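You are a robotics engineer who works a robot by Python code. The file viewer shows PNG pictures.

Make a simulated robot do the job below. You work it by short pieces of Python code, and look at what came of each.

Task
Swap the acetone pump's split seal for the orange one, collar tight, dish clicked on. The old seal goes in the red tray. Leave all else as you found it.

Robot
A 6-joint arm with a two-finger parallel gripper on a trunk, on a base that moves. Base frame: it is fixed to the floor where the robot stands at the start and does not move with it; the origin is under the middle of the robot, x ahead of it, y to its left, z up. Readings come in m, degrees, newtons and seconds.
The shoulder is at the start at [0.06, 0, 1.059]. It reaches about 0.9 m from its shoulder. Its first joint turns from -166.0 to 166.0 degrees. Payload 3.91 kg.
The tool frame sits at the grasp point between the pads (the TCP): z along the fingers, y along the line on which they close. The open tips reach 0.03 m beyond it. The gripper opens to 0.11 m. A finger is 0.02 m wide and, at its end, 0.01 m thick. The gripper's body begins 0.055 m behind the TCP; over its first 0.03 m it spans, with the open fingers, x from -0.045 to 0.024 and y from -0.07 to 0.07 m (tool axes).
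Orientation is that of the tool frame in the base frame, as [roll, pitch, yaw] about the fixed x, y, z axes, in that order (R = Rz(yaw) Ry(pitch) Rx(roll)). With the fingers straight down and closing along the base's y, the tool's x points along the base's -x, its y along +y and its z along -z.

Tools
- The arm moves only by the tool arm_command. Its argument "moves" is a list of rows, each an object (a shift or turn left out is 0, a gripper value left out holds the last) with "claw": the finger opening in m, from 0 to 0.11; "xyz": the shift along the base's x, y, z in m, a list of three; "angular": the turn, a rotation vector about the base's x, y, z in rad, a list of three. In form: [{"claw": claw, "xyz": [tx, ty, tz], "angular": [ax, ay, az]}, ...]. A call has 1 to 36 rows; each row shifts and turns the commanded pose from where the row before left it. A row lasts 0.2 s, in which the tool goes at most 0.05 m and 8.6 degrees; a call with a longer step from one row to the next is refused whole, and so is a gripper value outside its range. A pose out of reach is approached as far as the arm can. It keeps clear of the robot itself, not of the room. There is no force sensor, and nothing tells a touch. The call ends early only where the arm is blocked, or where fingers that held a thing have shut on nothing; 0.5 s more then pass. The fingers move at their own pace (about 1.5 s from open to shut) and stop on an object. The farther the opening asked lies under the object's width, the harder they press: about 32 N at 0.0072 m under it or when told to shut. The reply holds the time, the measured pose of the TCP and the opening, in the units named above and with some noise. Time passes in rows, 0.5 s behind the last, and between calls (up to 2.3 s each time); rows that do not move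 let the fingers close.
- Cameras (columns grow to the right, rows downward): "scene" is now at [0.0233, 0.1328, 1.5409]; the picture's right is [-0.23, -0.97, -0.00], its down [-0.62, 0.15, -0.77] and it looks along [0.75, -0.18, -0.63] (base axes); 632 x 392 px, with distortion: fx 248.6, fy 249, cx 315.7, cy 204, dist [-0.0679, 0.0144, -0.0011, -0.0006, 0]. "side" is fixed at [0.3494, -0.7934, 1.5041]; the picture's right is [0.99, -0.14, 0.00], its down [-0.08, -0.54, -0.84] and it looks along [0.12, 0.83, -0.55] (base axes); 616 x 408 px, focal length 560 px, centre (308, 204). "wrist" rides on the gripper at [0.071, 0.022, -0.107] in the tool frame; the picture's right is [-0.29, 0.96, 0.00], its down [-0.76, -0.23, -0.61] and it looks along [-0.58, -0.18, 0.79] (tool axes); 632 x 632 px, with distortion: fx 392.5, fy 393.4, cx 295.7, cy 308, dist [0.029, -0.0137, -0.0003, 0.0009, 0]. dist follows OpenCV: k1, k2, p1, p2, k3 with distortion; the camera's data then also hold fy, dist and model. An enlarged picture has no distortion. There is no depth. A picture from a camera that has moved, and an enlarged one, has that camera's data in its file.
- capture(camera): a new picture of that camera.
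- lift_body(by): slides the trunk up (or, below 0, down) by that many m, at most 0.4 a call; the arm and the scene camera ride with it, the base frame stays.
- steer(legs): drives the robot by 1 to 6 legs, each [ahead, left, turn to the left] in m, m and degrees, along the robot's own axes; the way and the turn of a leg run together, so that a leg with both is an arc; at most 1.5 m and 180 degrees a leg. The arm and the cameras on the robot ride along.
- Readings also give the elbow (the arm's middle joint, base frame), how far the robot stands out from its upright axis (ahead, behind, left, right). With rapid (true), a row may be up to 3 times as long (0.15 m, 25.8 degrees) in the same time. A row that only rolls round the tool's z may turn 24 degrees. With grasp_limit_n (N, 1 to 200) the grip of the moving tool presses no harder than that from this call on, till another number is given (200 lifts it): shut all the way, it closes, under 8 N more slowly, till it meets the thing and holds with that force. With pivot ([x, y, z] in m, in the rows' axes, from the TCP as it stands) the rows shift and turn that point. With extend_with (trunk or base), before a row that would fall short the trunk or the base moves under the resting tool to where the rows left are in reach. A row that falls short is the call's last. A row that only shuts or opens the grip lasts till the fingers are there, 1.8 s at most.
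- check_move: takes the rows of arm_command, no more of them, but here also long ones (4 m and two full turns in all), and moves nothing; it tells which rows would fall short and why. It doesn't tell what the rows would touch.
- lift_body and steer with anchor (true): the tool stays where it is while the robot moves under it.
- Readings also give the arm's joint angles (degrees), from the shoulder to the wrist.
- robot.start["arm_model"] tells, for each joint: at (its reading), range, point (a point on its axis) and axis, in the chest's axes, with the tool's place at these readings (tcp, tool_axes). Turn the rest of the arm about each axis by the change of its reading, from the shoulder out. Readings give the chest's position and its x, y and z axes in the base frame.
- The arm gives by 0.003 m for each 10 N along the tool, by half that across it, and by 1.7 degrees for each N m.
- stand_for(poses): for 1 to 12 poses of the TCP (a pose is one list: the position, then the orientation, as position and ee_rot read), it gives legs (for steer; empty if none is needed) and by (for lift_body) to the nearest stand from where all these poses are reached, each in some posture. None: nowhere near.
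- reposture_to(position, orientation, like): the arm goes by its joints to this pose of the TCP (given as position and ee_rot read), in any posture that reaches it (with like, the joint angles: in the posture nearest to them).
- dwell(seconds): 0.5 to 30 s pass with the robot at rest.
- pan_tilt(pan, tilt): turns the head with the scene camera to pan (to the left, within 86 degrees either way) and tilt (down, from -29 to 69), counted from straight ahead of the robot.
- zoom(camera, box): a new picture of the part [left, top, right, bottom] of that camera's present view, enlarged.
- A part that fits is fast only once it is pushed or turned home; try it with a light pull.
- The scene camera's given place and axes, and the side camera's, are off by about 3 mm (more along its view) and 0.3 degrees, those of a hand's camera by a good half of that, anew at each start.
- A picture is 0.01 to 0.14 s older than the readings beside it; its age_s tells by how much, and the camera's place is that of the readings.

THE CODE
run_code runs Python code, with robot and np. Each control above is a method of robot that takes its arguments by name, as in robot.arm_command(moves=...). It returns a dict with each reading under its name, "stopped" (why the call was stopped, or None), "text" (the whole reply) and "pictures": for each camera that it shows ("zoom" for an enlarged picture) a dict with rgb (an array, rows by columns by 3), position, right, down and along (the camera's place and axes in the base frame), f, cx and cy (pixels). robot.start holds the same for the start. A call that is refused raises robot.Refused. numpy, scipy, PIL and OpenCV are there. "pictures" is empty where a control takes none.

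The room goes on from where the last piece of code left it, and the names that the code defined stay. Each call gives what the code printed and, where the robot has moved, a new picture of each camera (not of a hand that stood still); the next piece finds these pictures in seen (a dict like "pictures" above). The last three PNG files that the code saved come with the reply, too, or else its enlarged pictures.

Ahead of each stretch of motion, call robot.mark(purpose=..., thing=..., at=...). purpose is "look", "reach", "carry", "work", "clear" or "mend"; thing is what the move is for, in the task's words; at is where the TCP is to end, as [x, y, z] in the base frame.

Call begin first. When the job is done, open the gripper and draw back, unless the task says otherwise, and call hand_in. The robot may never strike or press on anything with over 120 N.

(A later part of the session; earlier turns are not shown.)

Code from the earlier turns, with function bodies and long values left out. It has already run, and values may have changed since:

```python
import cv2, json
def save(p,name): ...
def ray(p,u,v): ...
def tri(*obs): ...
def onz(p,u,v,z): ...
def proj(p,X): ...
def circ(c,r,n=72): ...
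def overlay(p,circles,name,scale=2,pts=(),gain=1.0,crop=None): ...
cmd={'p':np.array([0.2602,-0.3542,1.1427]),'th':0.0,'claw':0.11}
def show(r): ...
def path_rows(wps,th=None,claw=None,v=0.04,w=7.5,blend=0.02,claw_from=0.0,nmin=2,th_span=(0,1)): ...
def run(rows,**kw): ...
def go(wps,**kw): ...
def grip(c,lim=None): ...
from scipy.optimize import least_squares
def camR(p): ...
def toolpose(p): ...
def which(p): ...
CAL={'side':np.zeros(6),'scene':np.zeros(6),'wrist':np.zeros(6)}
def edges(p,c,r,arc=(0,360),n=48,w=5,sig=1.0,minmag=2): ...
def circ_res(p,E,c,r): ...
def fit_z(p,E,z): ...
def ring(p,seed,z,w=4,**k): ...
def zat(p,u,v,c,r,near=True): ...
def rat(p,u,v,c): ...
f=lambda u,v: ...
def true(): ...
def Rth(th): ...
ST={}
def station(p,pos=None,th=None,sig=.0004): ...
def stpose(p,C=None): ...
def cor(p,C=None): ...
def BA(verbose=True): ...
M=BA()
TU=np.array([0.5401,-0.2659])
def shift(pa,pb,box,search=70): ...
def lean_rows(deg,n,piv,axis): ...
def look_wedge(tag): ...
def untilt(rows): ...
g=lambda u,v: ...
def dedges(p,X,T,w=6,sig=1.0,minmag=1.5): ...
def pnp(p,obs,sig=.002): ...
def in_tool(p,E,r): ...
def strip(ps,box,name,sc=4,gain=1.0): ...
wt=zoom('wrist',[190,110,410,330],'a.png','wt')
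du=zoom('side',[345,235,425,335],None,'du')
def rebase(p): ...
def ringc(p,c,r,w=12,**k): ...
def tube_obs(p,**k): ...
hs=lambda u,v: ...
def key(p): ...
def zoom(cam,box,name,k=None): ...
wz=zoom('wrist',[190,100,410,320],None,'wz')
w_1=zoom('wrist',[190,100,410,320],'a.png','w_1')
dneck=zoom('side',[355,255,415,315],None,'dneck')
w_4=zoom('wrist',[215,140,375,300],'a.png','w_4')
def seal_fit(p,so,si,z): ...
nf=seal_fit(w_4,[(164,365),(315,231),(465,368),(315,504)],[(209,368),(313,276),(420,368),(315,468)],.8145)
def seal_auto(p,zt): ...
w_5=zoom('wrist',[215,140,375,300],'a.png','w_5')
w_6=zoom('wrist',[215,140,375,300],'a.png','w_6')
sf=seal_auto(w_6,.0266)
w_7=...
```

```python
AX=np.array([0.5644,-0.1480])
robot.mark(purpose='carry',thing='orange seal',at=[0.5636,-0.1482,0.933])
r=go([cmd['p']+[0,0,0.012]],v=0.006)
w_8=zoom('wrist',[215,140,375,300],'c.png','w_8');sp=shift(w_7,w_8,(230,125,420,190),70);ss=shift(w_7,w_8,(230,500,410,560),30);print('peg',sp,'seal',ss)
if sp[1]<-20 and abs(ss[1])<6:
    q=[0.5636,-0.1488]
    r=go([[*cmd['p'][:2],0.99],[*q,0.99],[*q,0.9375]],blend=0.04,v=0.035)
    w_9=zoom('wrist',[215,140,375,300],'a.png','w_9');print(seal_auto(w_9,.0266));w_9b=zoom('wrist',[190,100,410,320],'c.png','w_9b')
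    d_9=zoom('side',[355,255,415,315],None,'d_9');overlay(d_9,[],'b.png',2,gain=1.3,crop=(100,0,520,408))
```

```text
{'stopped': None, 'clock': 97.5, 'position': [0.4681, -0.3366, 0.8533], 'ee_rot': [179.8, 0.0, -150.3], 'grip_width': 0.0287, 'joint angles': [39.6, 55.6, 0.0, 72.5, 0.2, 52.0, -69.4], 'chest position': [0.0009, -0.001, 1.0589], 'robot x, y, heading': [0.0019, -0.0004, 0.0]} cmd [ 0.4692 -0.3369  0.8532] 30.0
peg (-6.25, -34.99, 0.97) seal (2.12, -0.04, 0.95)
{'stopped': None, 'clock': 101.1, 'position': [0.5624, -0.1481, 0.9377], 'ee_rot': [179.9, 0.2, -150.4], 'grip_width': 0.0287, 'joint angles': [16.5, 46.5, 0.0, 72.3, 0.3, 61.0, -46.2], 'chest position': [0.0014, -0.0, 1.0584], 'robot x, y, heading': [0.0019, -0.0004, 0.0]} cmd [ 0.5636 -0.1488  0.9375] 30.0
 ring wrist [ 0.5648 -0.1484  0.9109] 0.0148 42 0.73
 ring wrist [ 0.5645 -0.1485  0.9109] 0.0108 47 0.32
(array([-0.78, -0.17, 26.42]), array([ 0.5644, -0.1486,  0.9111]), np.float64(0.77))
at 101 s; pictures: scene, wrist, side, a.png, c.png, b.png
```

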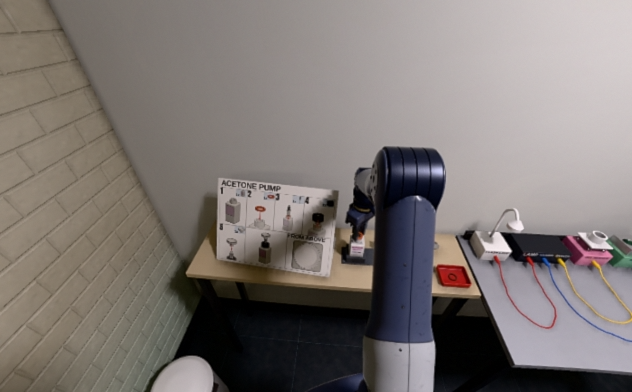

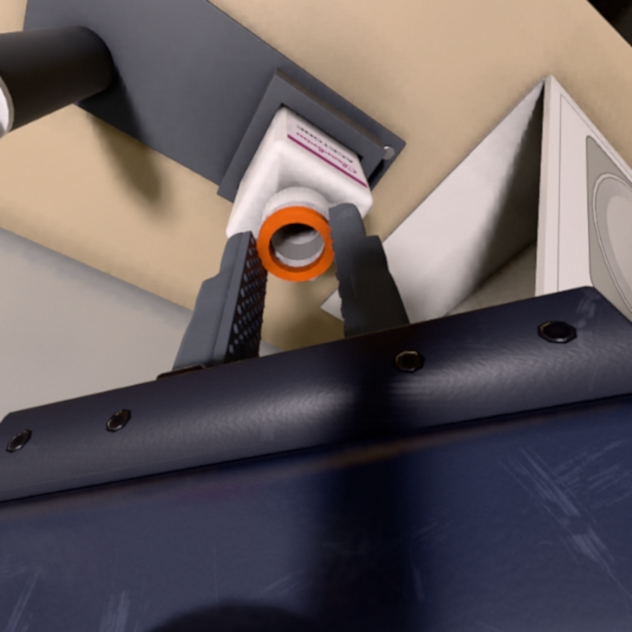

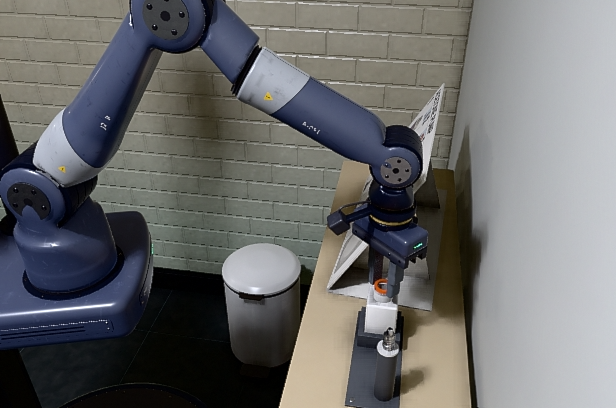

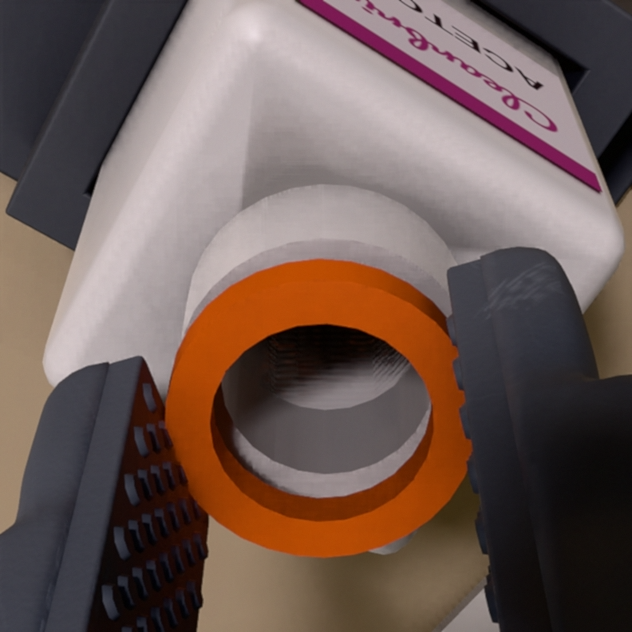

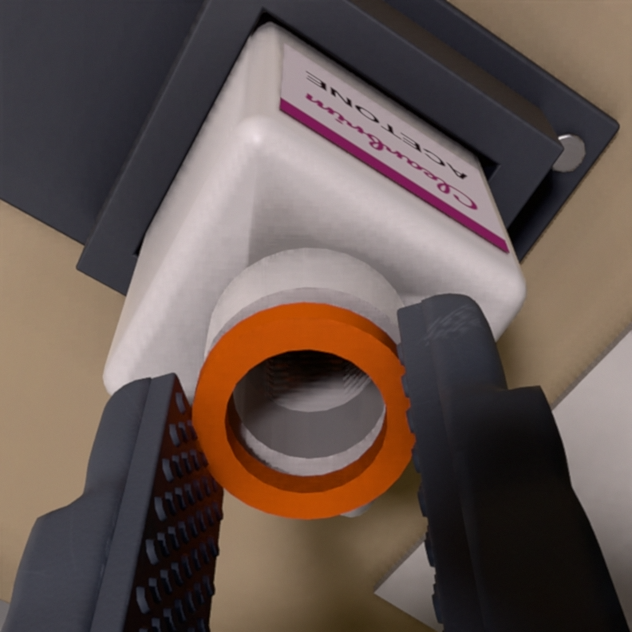

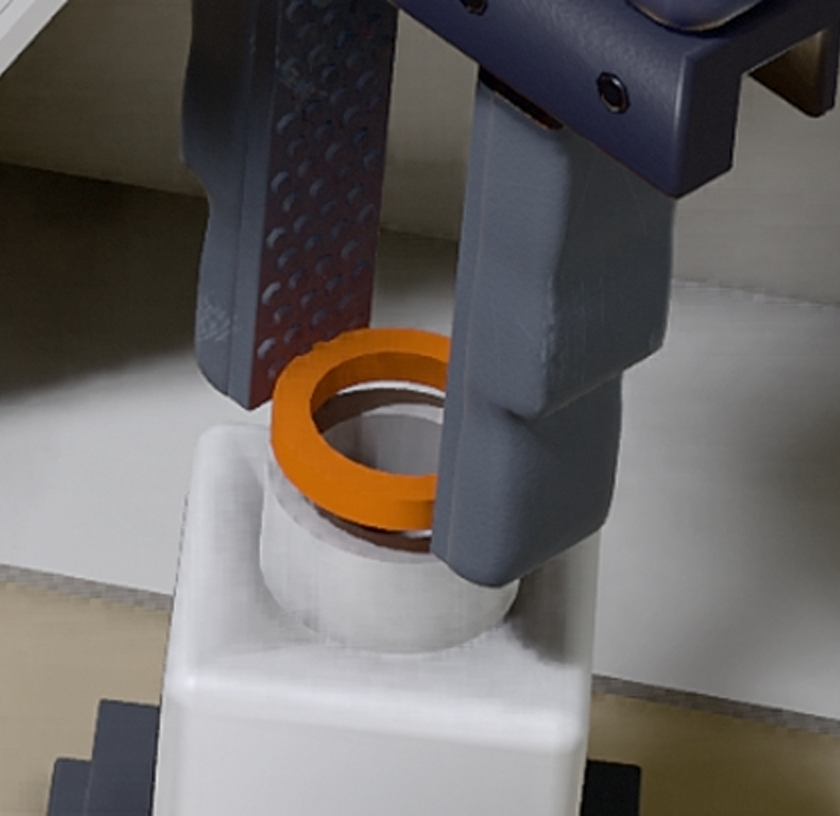

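```python
cn,rn,En=ringc(dneck,[*AX,.9025],.0106,w=3);cno,rno,Eno=ringc(dneck,[*AX,.9025],.0151,w=3,arc=(-10,160))
NECK=(cn+cno)/2
def seal_offset(w,d,zs):
    sf=seal_auto(w,.0264);a0=163+cmd['th']
    c,r_,E=ringc(w,NECK,.0106,w=7,arc=(a0+110,a0+250));c2,r2,E2=ringc(w,[*NECK[:2],.8886],.0151,w=7,arc=(a0-50,a0+50))
    cs,rs,Es=ringc(d,[*NECK[:2],zs],.015,w=5,arc=(40,165));cs2,rs2,Es2=ringc(d,[*NECK[:2],zs-.0042],.015,w=5,arc=(175,262))
    def res(q): # q: error of the hand's place
        return np.r_[circ_res(cor(w),E,NECK-q,rn),circ_res(cor(w),E2,np.r_[NECK[:2],.8886]-q,rno)*.5,circ_res(cor(d),Es,sf[1]+q,.015),circ_res(cor(d),Es2,sf[1]+q-[0,0,.0042],.015)]
    s=least_squares(res,np.zeros(3),x_scale=1e-3,loss='soft_l1');off=sf[1]+s.x-NECK-[0,0,.0042]
    print('hand err',(s.x*1e3).round(2),'seal bottom - neck top',(off*1e3).round(2),np.std(s.fun).round(2));return off,s.x
off,he=seal_offset(w_9,d_9,.912)
```

```text
ring side [ 0.5642 -0.148   0.9025] 0.0106 48 0.1
 ring side [ 0.5642 -0.1479  0.9025] 0.0152 48 0.13
 ring wrist [ 0.5647 -0.1484  0.9111] 0.0148 41 0.72
 ring wrist [ 0.5644 -0.1486  0.9111] 0.0108 47 0.32
 ring wrist [ 0.5639 -0.1481  0.9025] 0.0106 47 0.27
 ring wrist [ 0.5639 -0.1482  0.8886] 0.0151 48 0.22
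 ring side [ 0.5642 -0.1484  0.912 ] 0.0153 42 0.57
 ring side [ 0.5639 -0.1486  0.9078] 0.0148 45 0.32
hand err [-0.36  0.05  1.18] seal bottom - neck top [-0.19 -0.6   5.58] 0.37
at 101 s; pictures: none, as the robot has not moved
```

```python
cmd['p']=cmd['p']+he
r=go([cmd['p']+[0.0002,0.0004,-0.005]],v=0.003)
w_a=zoom('wrist',[215,140,375,300],'a.png','w_a');d_a=zoom('side',[355,255,415,315],None,'d_a');overlay(d_a,[],'b.png',2,gain=1.3,crop=(100,0,520,408))
off,he=seal_offset(w_a,d_a,.9072)
```

```text
{'stopped': None, 'clock': 102.0, 'position': [0.5639, -0.148, 0.9332], 'ee_rot': [179.9, -0.1, -150.4], 'grip_width': 0.0287, 'joint angles': [16.5, 47.0, 0.0, 72.4, 0.1, 60.7, -46.1], 'chest position': [0.0014, -0.0, 1.0584], 'robot x, y, heading': [0.0019, -0.0004, 0.0]} cmd [ 0.5634 -0.1483  0.9337] 30.0
 ring wrist [ 0.5645 -0.148   0.9073] 0.0148 42 0.77
 ring wrist [ 0.5643 -0.1481  0.9073] 0.0108 47 0.37
 ring wrist [ 0.5644 -0.148   0.9025] 0.0106 47 0.48
 ring wrist [ 0.5643 -0.1477  0.8886] 0.0152 48 0.25
 ring side [ 0.5641 -0.1481  0.9072] 0.0152 43 0.52
 ring side [ 0.564  -0.1487  0.903 ] 0.015 48 0.14
hand err [-0.2  -0.03  0.07] seal bottom - neck top [-0.22 -0.18  0.57] 0.76
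at 102 s; pictures: scene, wrist, side, a.png, b.png
```

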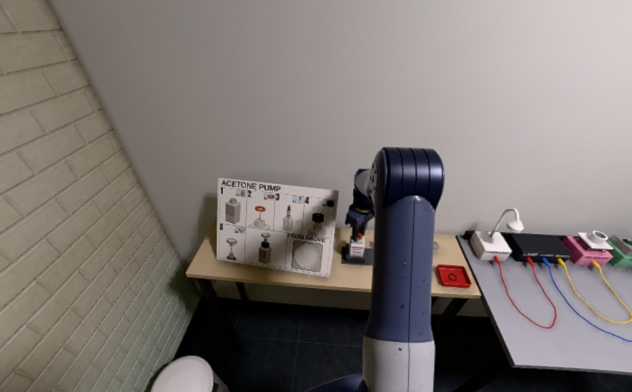

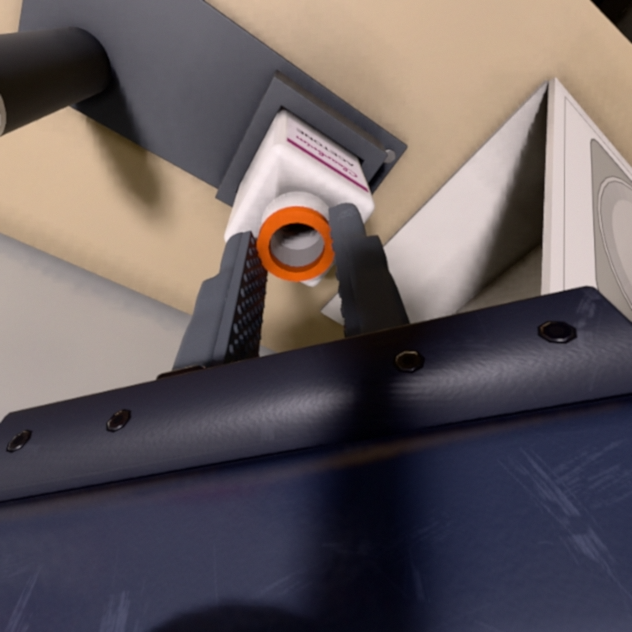

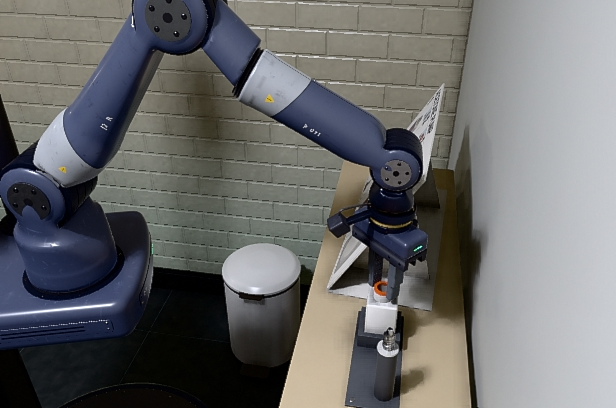

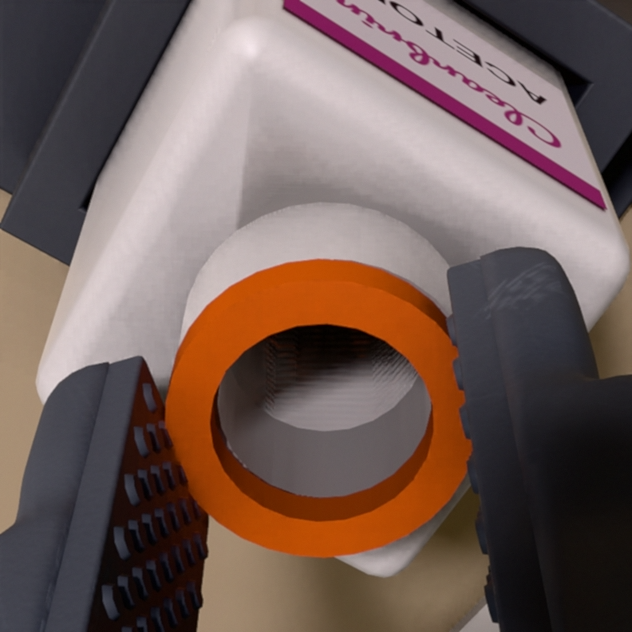

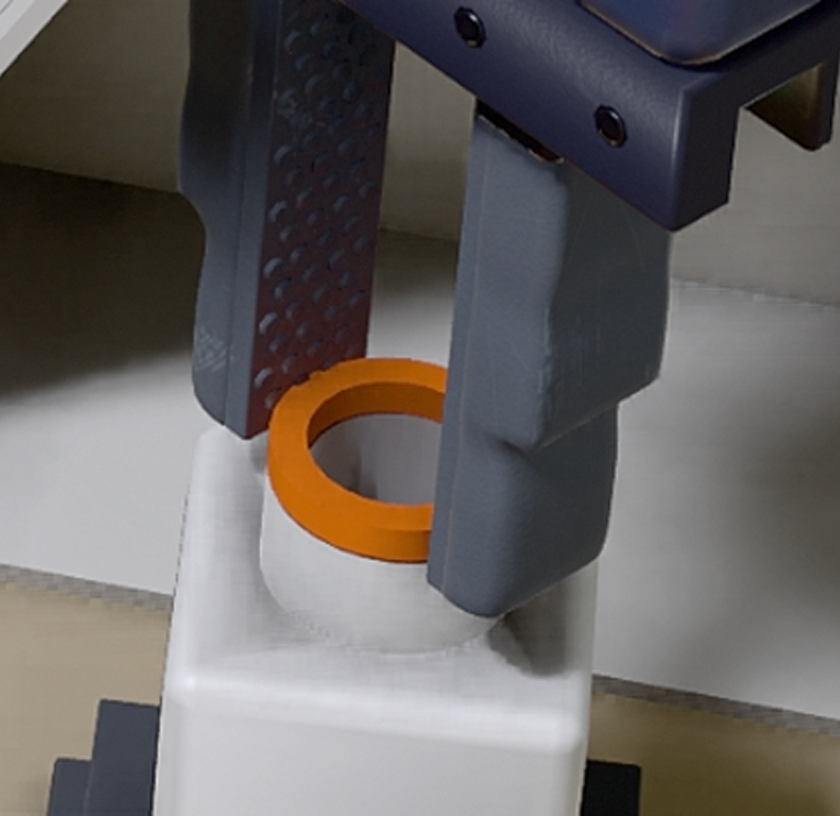

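```python
robot.mark(purpose='clear',thing='orange seal',at=[0.5634,-0.1483,0.98])
r=grip(0.042)
w_b=zoom('wrist',[215,140,375,300],'a.png','w_b');d_b=zoom('side',[355,255,415,315],None,'d_b');overlay(d_b,[],'b.png',2,gain=1.3,crop=(100,0,520,408))
off,he=seal_offset(w_b,d_b,.9067)
```

```text
{'stopped': None, 'clock': 102.6, 'position': [0.563, -0.1478, 0.9324], 'ee_rot': [179.9, -0.2, -150.4], 'grip_width': 0.0418, 'joint angles': [16.4, 47.1, 0.0, 72.4, 0.1, 60.6, -46.0], 'chest position': [0.0014, -0.0, 1.0584], 'robot x, y, heading': [0.0019, -0.0004, 0.0]} cmd [ 0.5634 -0.1483  0.9337] 30.0
 ring wrist [ 0.5643 -0.1484  0.9073] 0.0151 48 0.29
 ring wrist [ 0.5643 -0.1485  0.9073] 0.0107 47 0.32
 ring wrist [ 0.5644 -0.1485  0.9025] 0.0108 48 0.3
 ring wrist [ 0.5648 -0.148   0.8886] 0.0152 48 0.29
 ring side [ 0.5638 -0.1482  0.9067] 0.015 48 0.12
 ring side [ 0.5637 -0.1486  0.9025] 0.0149 48 0.13
hand err [-0.13  0.39 -0.73] seal bottom - neck top [-0.16 -0.16 -0.03] 1.27
at 103 s; pictures: scene, wrist, side, a.png, b.png
```

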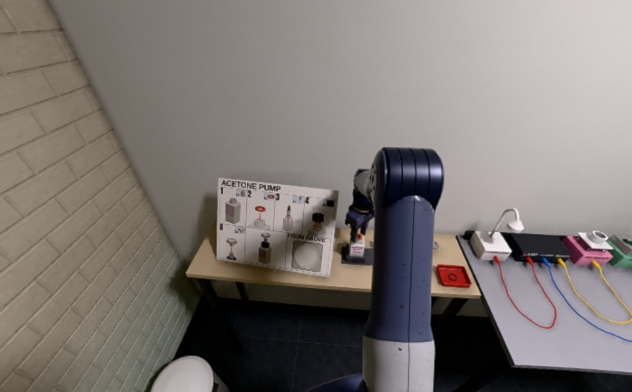

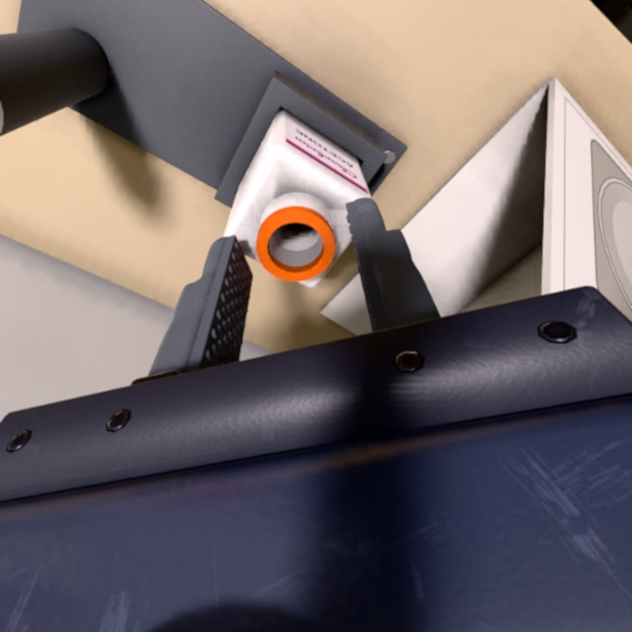

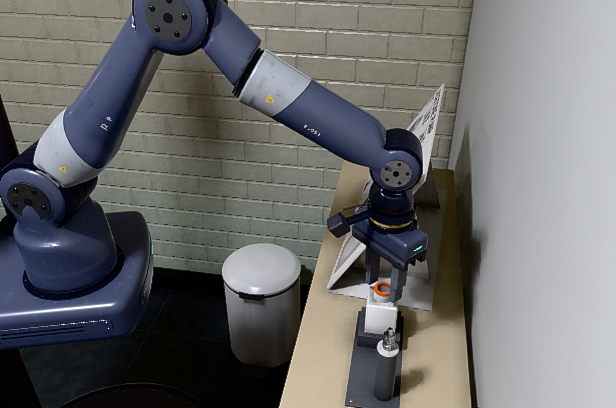

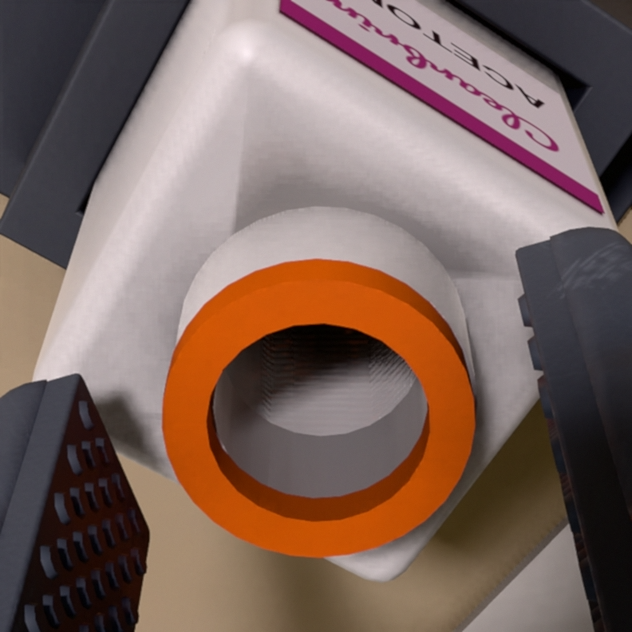

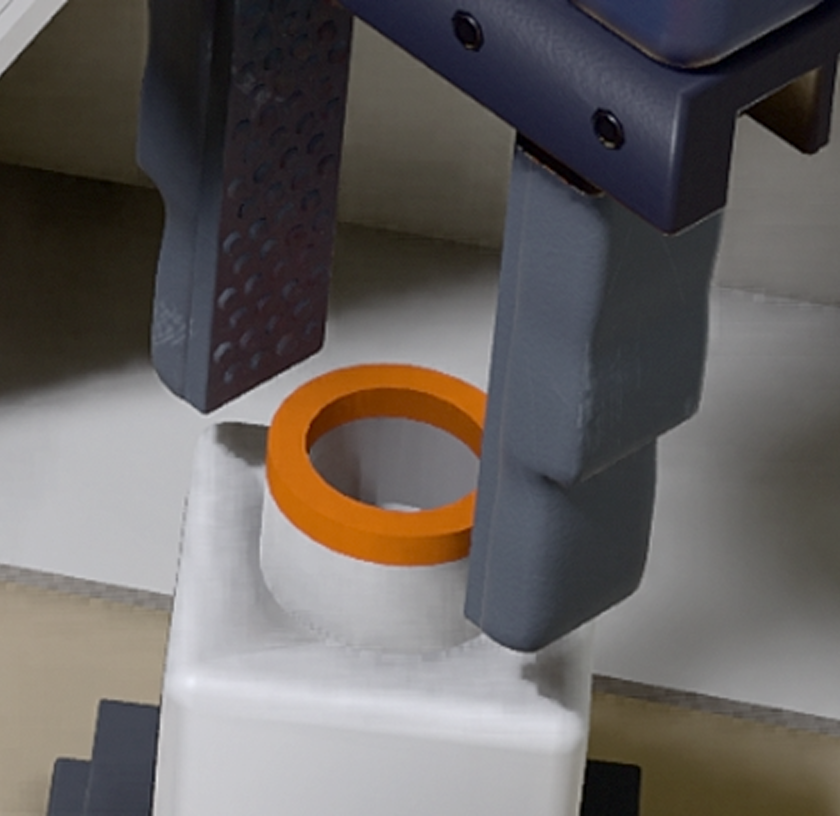

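```python
cmd['p']=cmd['p']+[-0.0002,0,-0.0005]
robot.mark(purpose='reach',thing='pump stem',at=[*TU,0.9365])
r=go([[*cmd['p'][:2],0.985],[*TU,0.995],[*TU,0.9365]],blend=0.025,v=0.03)
w_c=zoom('wrist',[190,110,410,330],None,'w_c');overlay(cor(w_c),[((*TU,.9026),.015),((*TU,.9392),.004),((*TU,.9296),.0077)],'a.png',1)
d_c=zoom('side',[345,290,425,380],None,'d_c');overlay(cor(d_c),[],'b.png',2,gain=1.4,crop=(150,0,470,400))
```

```text
{'stopped': None, 'clock': 105.1, 'position': [0.5411, -0.2645, 0.9337], 'ee_rot': [179.8, -0.2, -150.4], 'grip_width': 0.0418, 'joint angles': [28.9, 50.2, 0.0, 66.0, 0.0, 63.9, -58.5], 'chest position': [0.0014, -0.0003, 1.0584], 'robot x, y, heading': [0.0019, -0.0004, 0.0]} cmd [ 0.5401 -0.2659  0.9365] 30.0
at 105 s; pictures: scene, wrist, side, a.png, b.png
```

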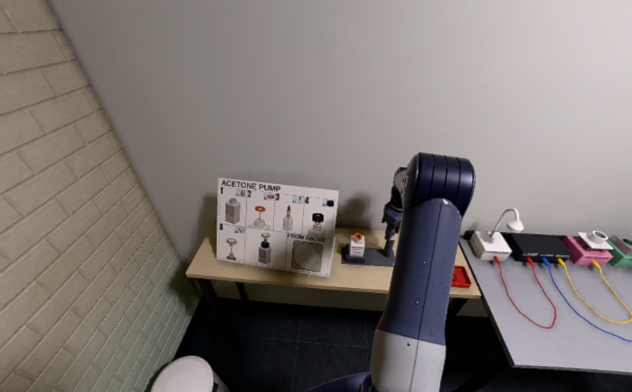

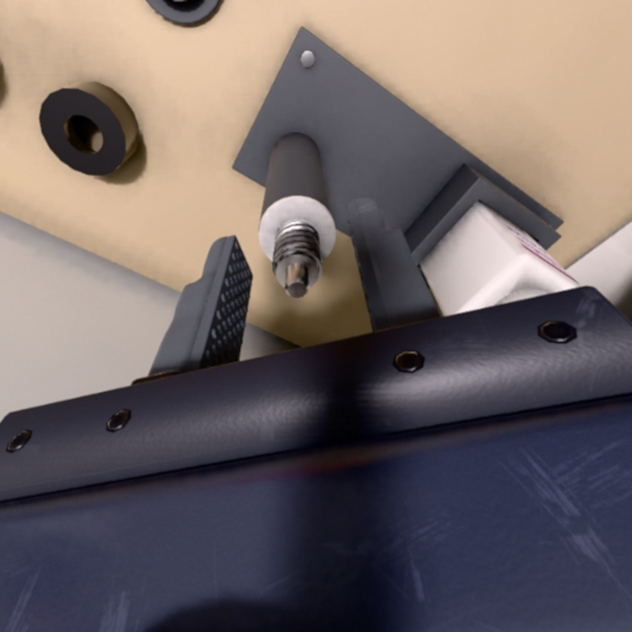

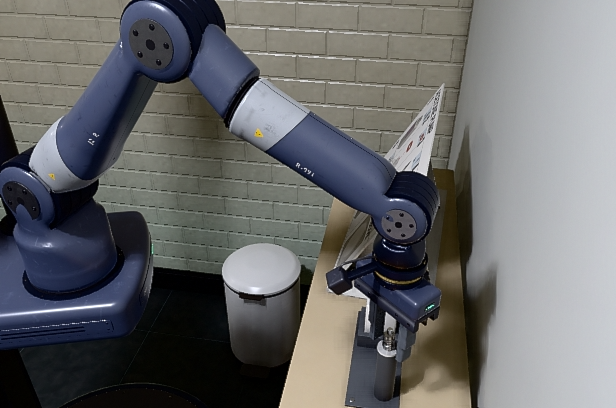

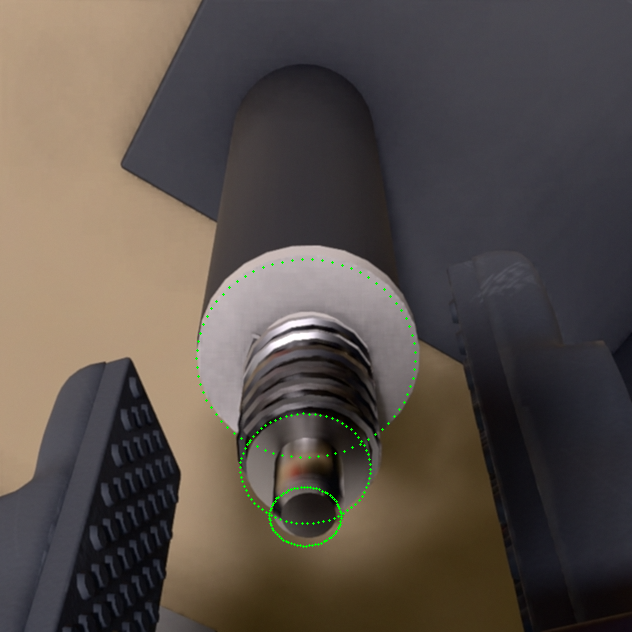

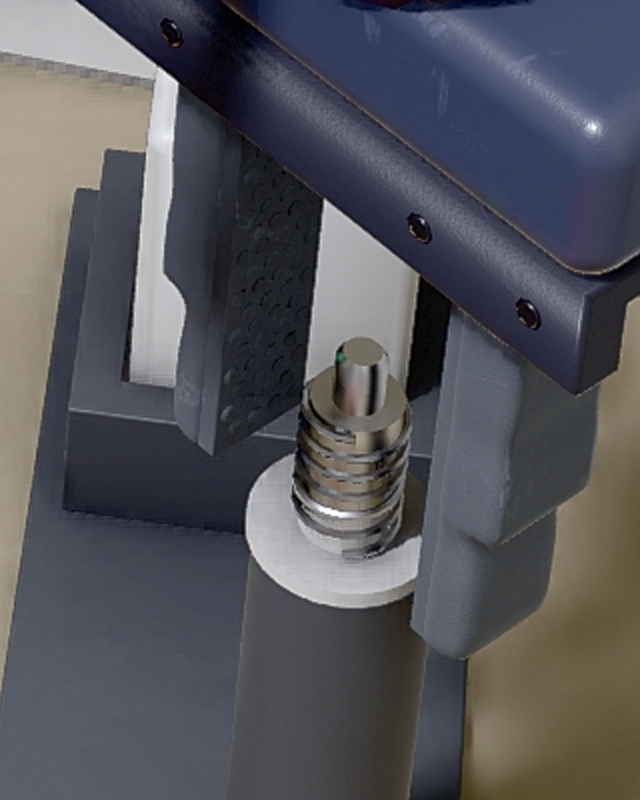

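```python
def hand_fit(w,obs,d,fobs,half):
    k=key(w)
    def res(x):
        C=dict(CAL);C[k]=x;o=list(x/np.array([.002]*3+[.003]*3));t,R=stpose(w,C)
        for pp,X,u,v in obs:o+=list(proj(cor(pp,C),X)[0]-[u,v])
        for sx,sy,u,v in fobs:o+=list(proj(cor(d),t+R@[sx*.0096,sy*(half+.0008),.03])[0]-[u,v])
        return o
    s=least_squares(res,np.zeros(6),x_scale=1e-3);ST[k]['d']=s.x
    print('hand',(ST[k]['p']+s.x[:3]).round(4),(s.x[:3]*1e3).round(1),np.degrees(s.x[3:]).round(2),'res',np.round(s.fun[6:],1))
hand_fit(w_c,[(w_c,M['pBR'],121,164),(w_c,[*TU,.9026],307,353)],d_c,[(1,1,150+214/2-.25,456/2-.25),(1,-1,150+412/2-.25,625/2-.25)],.0209)
rebase(w_c)
if cmd['p'][2]>0.9336:
    r=grip(0.0,lim=200)
    w_d=zoom('wrist',[190,110,410,330],'c.png','w_d')
    robot.mark(purpose='carry',thing='pump',at=[*AX,0.943])
    if 0.014<r['grip_width']<0.018:
        r=go([[*cmd['p'][:2],1.062],[0.564,-0.1485,1.062],[0.564,-0.1485,1.04]],blend=0.016,v=0.028)
        w_e=zoom('wrist',[225,60,385,220],'a.png','w_e');d_e=zoom('side',[345,215,425,315],None,'d_e');overlay(d_e,[],'b.png',3,gain=1.4,crop=(180,0,440,400))
```

```text
hand [ 0.5421 -0.2658  0.9352] [ 2.   0.1 -1.3] [ 0.29  0.44 -0.16] res [ 1.3 -1.8 -0.6  3.4  1.7 -2.   2.3 -1.2]
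{'stopped': None, 'clock': 105.8, 'position': [0.5401, -0.2647, 0.9348], 'ee_rot': [179.8, -0.2, -150.4], 'grip_width': 0.0163, 'joint angles': [28.9, 50.1, 0.0, 66.1, 0.0, 63.9, -58.5], 'chest position': [0.0014, -0.0003, 1.0584], 'robot x, y, heading': [0.0019, -0.0004, 0.0]} cmd [ 0.5421 -0.2658  0.9352] 30.0
{'stopped': None, 'clock': 108.6, 'position': [0.5612, -0.1476, 1.0407], 'ee_rot': [179.8, -0.2, -150.4], 'grip_width': 0.0162, 'joint angles': [16.4, 39.0, 0.0, 65.9, 0.1, 75.3, -46.0], 'chest position': [0.0014, -0.0, 1.0584], 'robot x, y, heading': [0.0019, -0.0004, 0.0]} cmd [ 0.564  -0.1485  1.04  ] 30.0
at 109 s; pictures: scene, wrist, side, c.png, a.png, b.png
```

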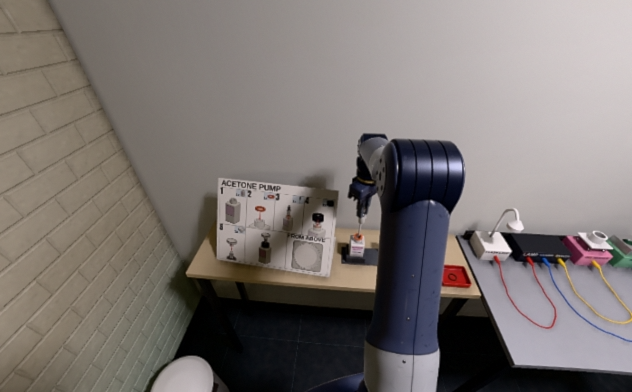

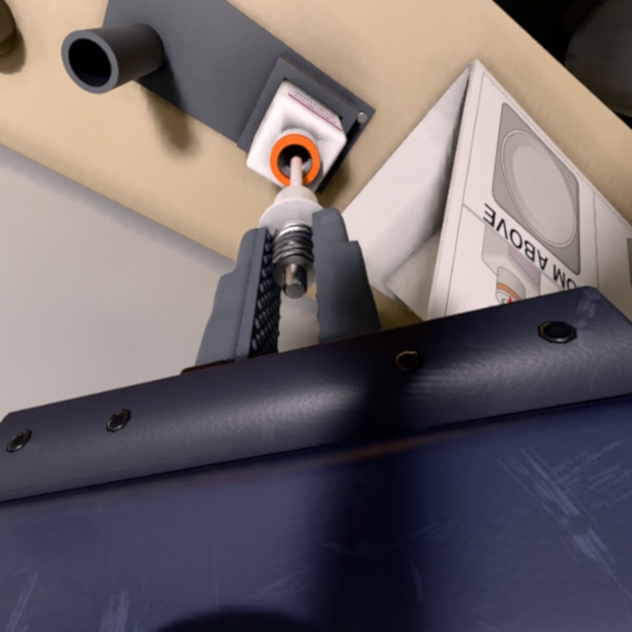

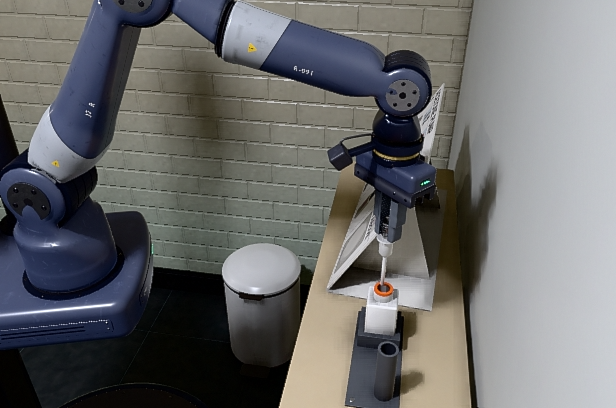

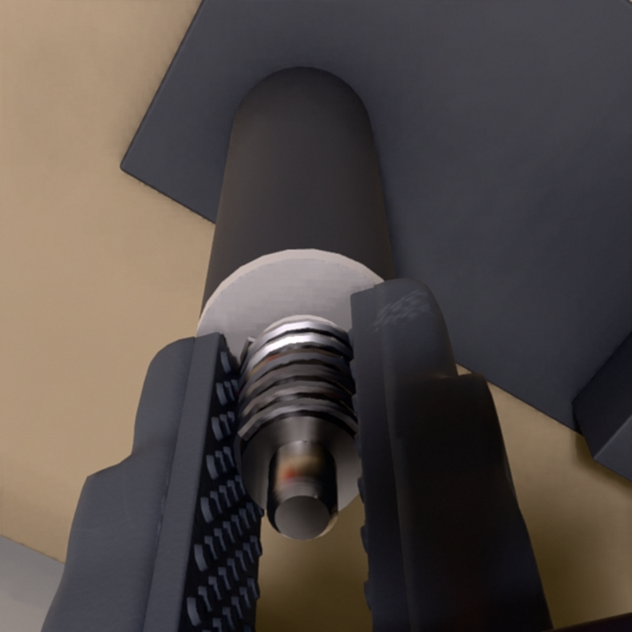

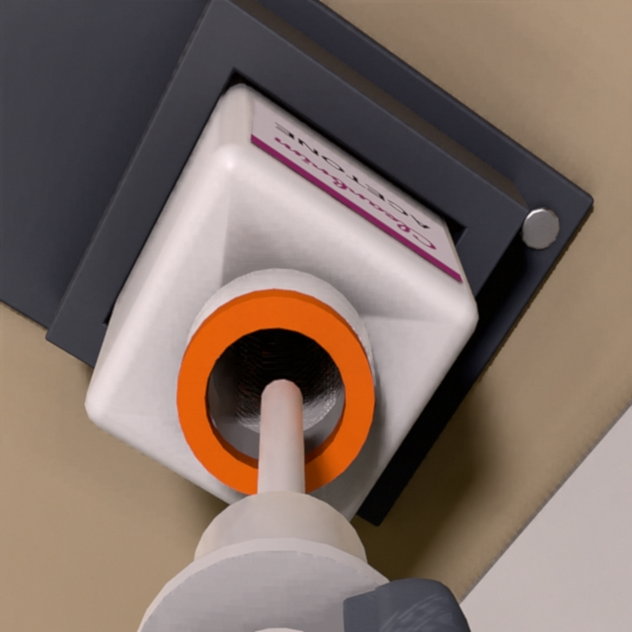

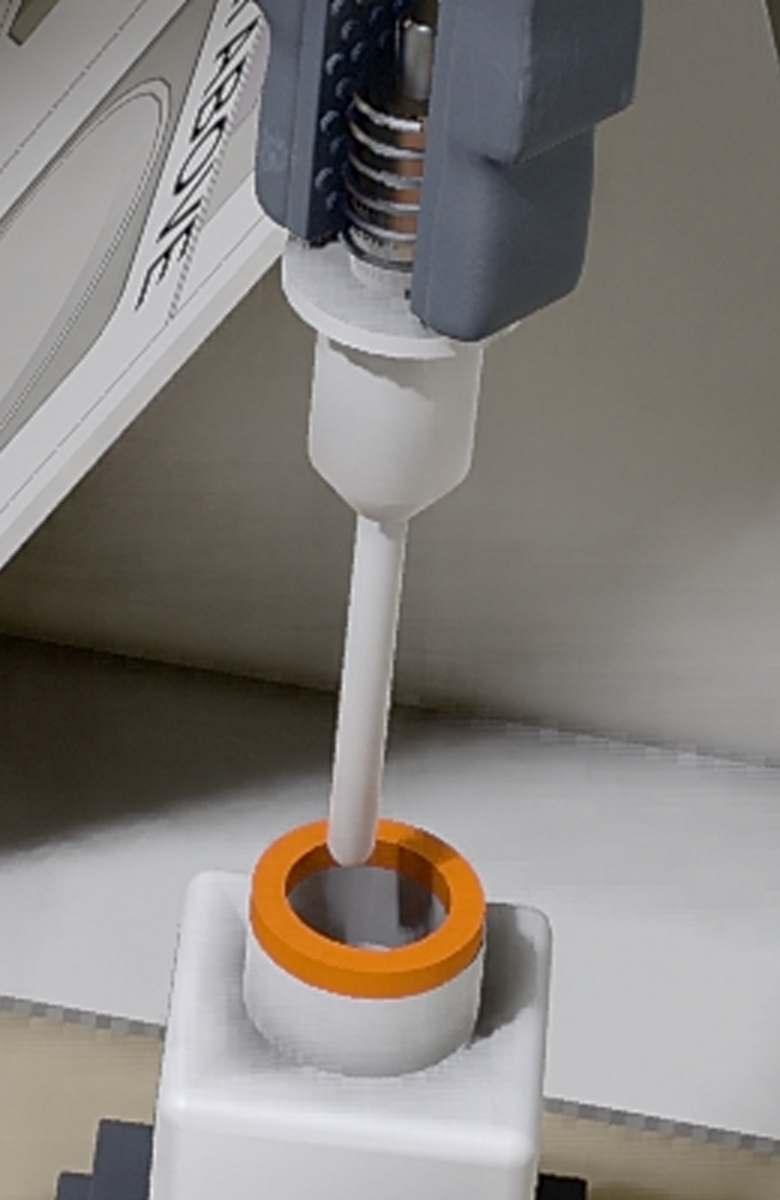

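```python
pnp(w_e,[(w_e,M['sc2'],541,228),(w_e,M['kBR'],45,339),(w_e,M['kFL'],529,211),(w_e,M['pFL'],594,202)])
def axis_from(obs,c0):
    # obs: (picture, left uv, right uv) silhouettes of an upright round thing
    A=[];b=[]
    for p,a_,b_ in obs:
        o,da=ray(cor(p),*a_);_,db=ray(cor(p),*b_);d=da[:2]/np.linalg.norm(da[:2])+db[:2]/np.linalg.norm(db[:2]);d/=np.linalg.norm(d);n=np.array([-d[1],d[0]]);A.append(n);b.append(n@o[:2])
    c=np.linalg.lstsq(np.array(A),np.array(b),rcond=None)[0];return c
cb_=axis_from([(d_e,g(309,450),g(473,462)),(w_e,(196,555),(367,560))],AX);print('body',cb_.round(4),rat(d_e,*g(309,455),cb_))
print('tip',tri((cor(w_e),281,398),(cor(d_e),*g(352,845))))
cs_=axis_from([(d_e,g(251,890),g(486,905)),(w_e,(177,398),(375,398))],AX);print('seal',cs_.round(4),'neck',NECK)
zf=zat(d_e,*g(400,360),cb_,.015);print('flange bottom',zf)
rebase(w_e);tgt=(cs_+NECK[:2])/2;dl_=tgt-cb_;print(dl_);ZP=cmd['p'][2]-(zf-.9066);print(ZP)
q=cmd['p'][:2]+dl_
r=go([[*q,cmd['p'][2]-0.012],[*q,ZP+0.037]],v=0.016)
w_f=zoom('wrist',[225,100,385,260],'a.png','w_f');d_f=zoom('side',[355,255,415,315],None,'d_f');overlay(cor(d_f),[],'b.png',2,gain=1.3,crop=(100,0,520,408),pts=[[*tgt,z] for z in(.9066,.92,.93)])
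```

```text
pnp [ 0.5614 -0.148   1.0398] [-2.6  0.5 -0.2] [ 0.09  0.05 -0.24] res [-0.4  1.8 -0.2 -1.   0.1  0.1  0.5 -0.9]
body [ 0.5615 -0.1479] (0.01, 0.9774)
tip (array([ 0.5607, -0.1482,  0.9153]), [0.0004, 0.0004])
seal [ 0.564  -0.1482] neck [ 0.56422406 -0.14795021  0.9025    ]
flange bottom 1.0046
[ 0.00261104 -0.00012551]
0.9418464583980793
{'stopped': None, 'clock': 110.4, 'position': [0.5651, -0.148, 0.9793], 'ee_rot': [179.8, -0.2, -150.4], 'grip_width': 0.0162, 'joint angles': [16.3, 43.4, 0.0, 69.6, 0.1, 67.1, -45.9], 'chest position': [0.0014, -0.0, 1.0584], 'robot x, y, heading': [0.0019, -0.0004, 0.0]} cmd [ 0.5641 -0.1481  0.9788] 30.0
at 110 s; pictures: scene, wrist, side, a.png, b.png
```

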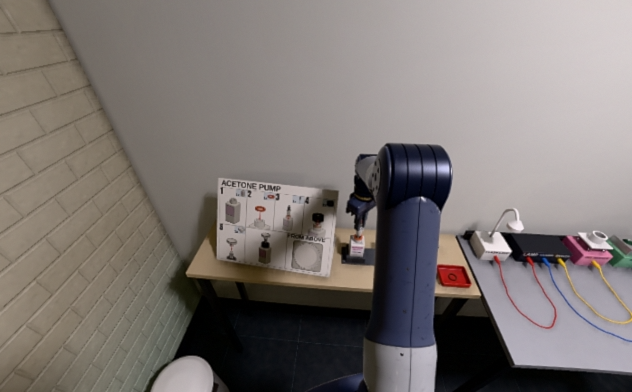

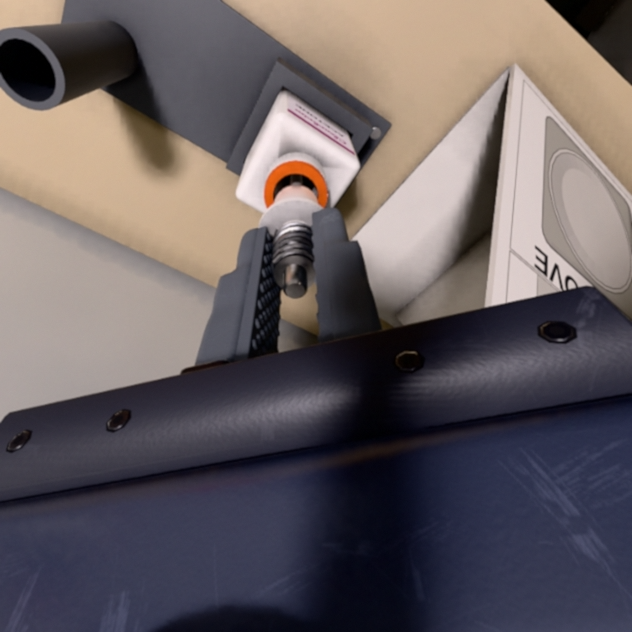

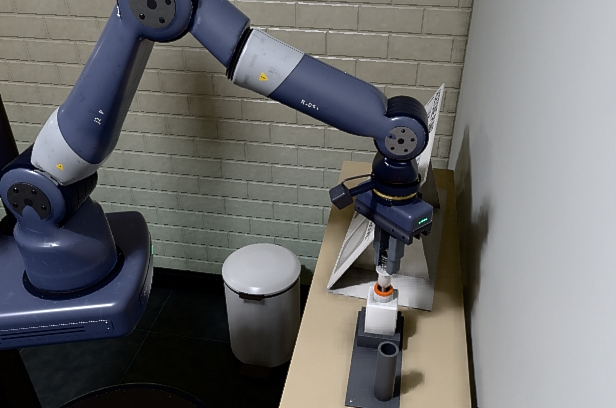

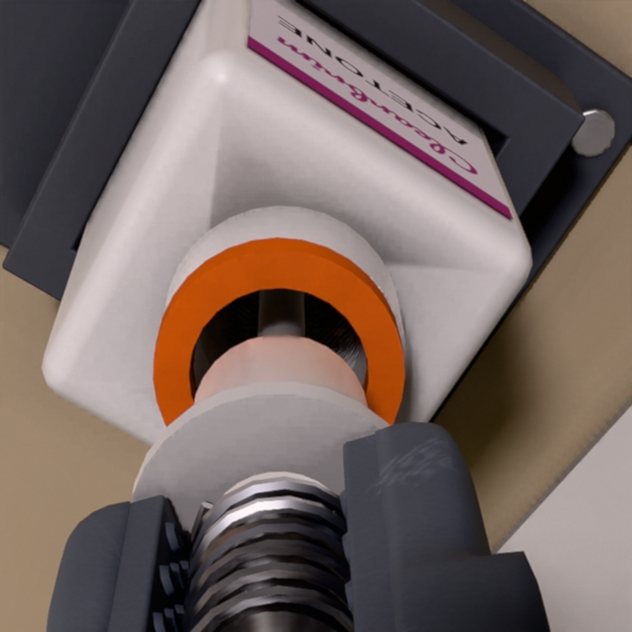

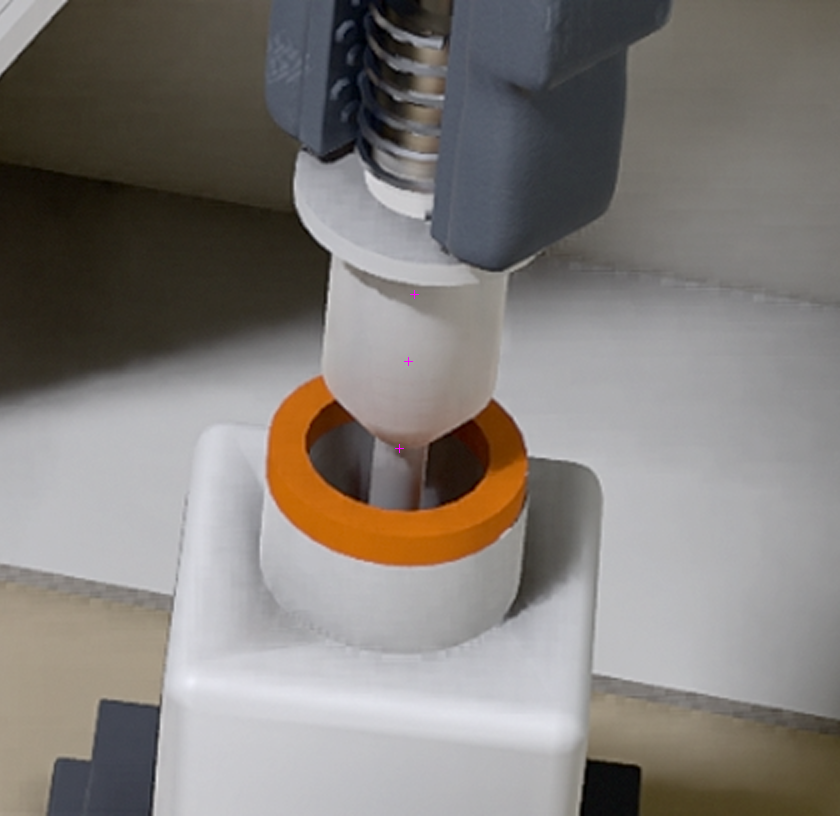

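```python
h2=lambda u,v:(100+u/2-.25,v/2-.25)
zf=zat(d_f,*h2(425,286),tgt,.015);print(zf);dz=zf-.9066
r=go([cmd['p']+[-0.0001,0,-dz-0.0004]],v=0.006)
w_g=zoom('wrist',[225,100,385,260],'a.png','w_g');d_g=zoom('side',[355,255,415,315],None,'d_g');overlay(cor(d_g),[],'b.png',2,gain=1.3,crop=(100,0,520,408))
print(shift(w_f,w_g,(190,470,340,620),20))
```

```text
0.944
{'stopped': None, 'clock': 112.4, 'position': [0.5649, -0.1469, 0.9421], 'ee_rot': [179.8, -0.1, -150.4], 'grip_width': 0.0162, 'joint angles': [16.4, 46.5, 0.0, 71.5, 0.1, 62.2, -46.0], 'chest position': [0.0013, -0.0, 1.0584], 'robot x, y, heading': [0.0019, -0.0004, 0.0]} cmd [ 0.564  -0.1481  0.941 ] 30.0
(0.07, -0.02, 1.0)
at 112 s; pictures: scene, wrist, side, a.png, b.png
```

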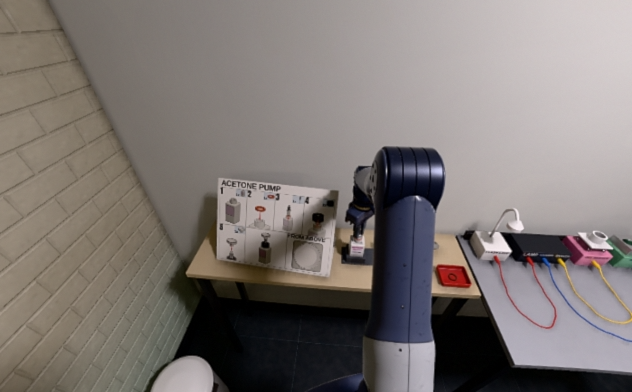

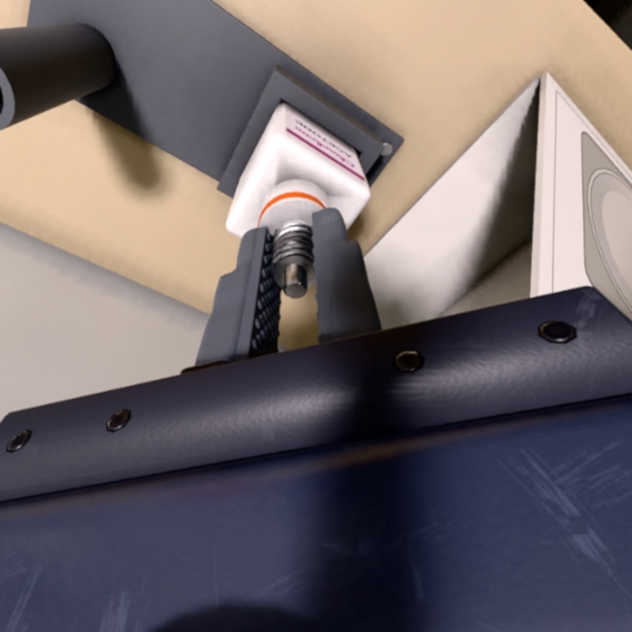

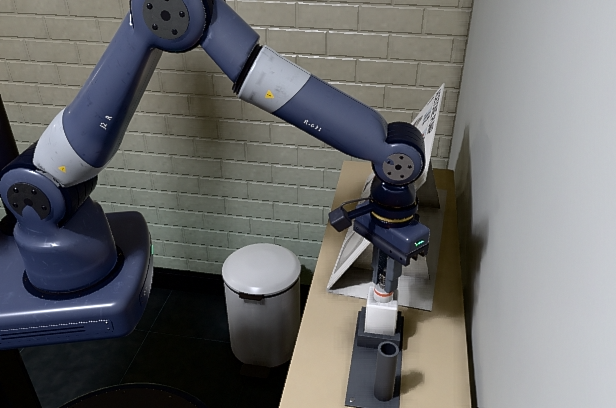

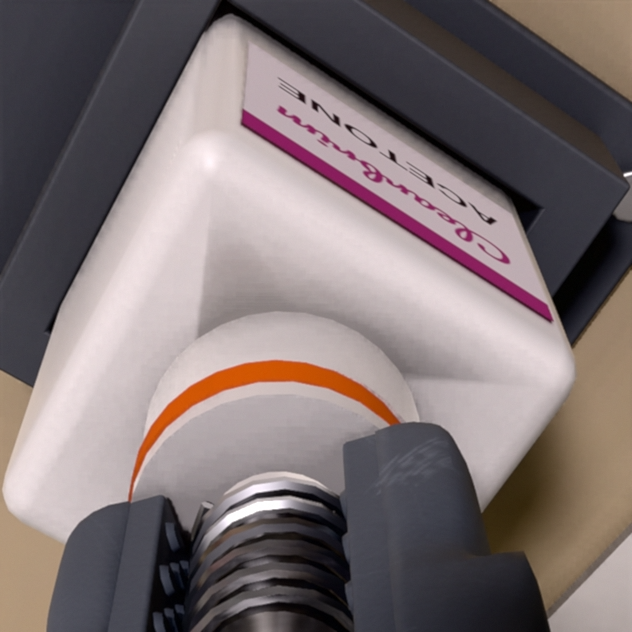

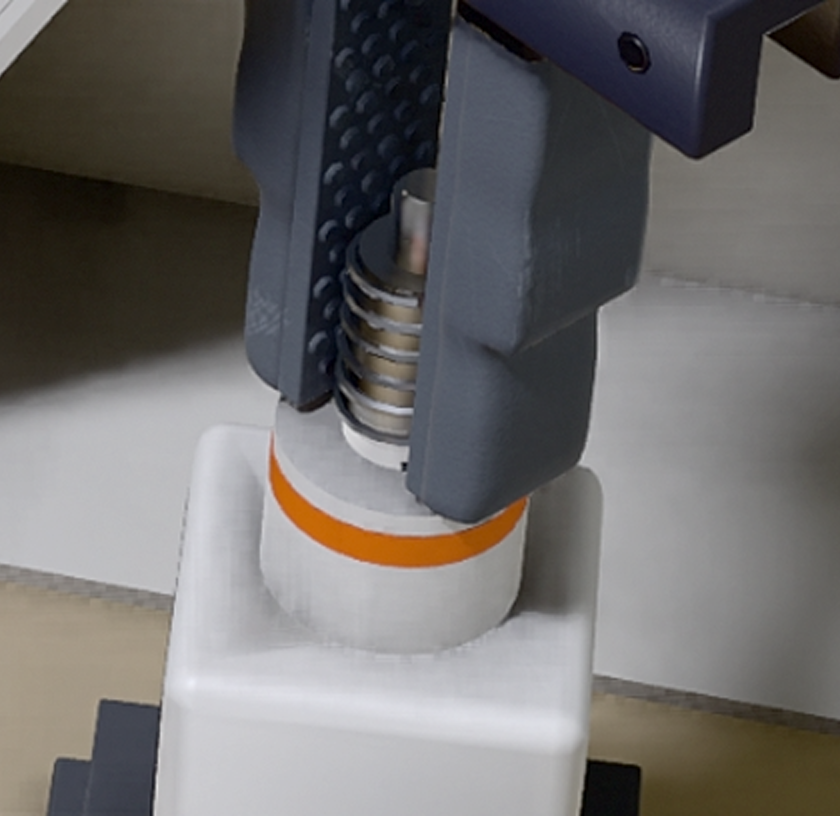

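```python
robot.mark(purpose='clear',thing='pump',at=[0.564,-0.148,1.0])
r=grip(0.04)
d_h=zoom('side',[355,255,415,315],None,'d_h');overlay(cor(d_h),[],'b.png',2,gain=1.3,crop=(100,0,520,408));w_h=zoom('wrist',[190,110,410,330],'c.png','w_h');d_h2=zoom('side',[345,235,425,335],None,'d_h2')
print('pin vs before',shift(du,d_h2,(297,128,325,165),20))
cmd['p']=cmd['p']+[0.0006,0.0002,0.0005]
CQ=np.array([0.5477,-0.3776])
robot.mark(purpose='reach',thing='collar',at=[*CQ,0.8348])
r=go([[*cmd['p'][:2],1.01],[*CQ,0.96],[*CQ,0.8348]],claw=0.058,blend=0.03)
w_i=zoom('wrist',[190,110,410,330],'a.png','w_i');print(shift(wt,w_i,(140,200,480,400),60))
def collar_fit(p):
    t,R=stpose(p);pc=cor(p);a0=163+ST[key(p)]['th']
    c,r_,E=ringc(p,t+[0,0,-.0139],.0213,w=14,arc=(a0+80,a0+280));c2,r2,E2=ringc(p,c,r_,w=5,arc=(a0-55,a0+55))
    return in_tool(p,np.r_[E,E2],.0213)
print(collar_fit(wt),collar_fit(w_i))
```

```text
{'stopped': None, 'clock': 113.2, 'position': [0.5655, -0.1476, 0.9417], 'ee_rot': [-179.9, 0.2, -150.3], 'grip_width': 0.0401, 'joint angles': [16.3, 46.3, 0.0, 72.0, 0.0, 61.5, -45.9], 'chest position': [0.0014, -0.0, 1.0584], 'robot x, y, heading': [0.0019, -0.0004, 0.0]} cmd [ 0.564  -0.1481  0.941 ] 30.0
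pin vs before (0.3, 1.07, 0.94)
{'stopped': None, 'clock': 116.3, 'position': [0.5481, -0.3778, 0.8339], 'ee_rot': [-179.9, 0.1, -150.3], 'grip_width': 0.0579, 'joint angles': [37.8, 68.9, 0.0, 47.7, 0.1, 63.2, -67.4], 'chest position': [0.0007, -0.0005, 1.0598], 'robot x, y, heading': [0.0019, -0.0004, 0.0]} cmd [ 0.5477 -0.3776  0.8348] 30.0
(6.83, -3.06, 1.0)
 ring wrist [ 0.5477 -0.3774  0.8214] 0.0213 47 0.63
 ring wrist [ 0.5477 -0.3773  0.8214] 0.0214 46 0.83
 ring wrist [ 0.5477 -0.3765  0.8209] 0.0214 47 0.64
 ring wrist [ 0.5479 -0.3765  0.8209] 0.0216 47 0.85
(array([-0.5 ,  0.08, 13.78]), array([ 0.5476, -0.3774,  0.8215]), np.float64(0.66)) (array([-0.37,  0.99, 13.63]), array([ 0.5475, -0.3766,  0.8212]), np.float64(0.71))
at 116 s; pictures: scene, wrist, side, b.png, c.png, a.png
```

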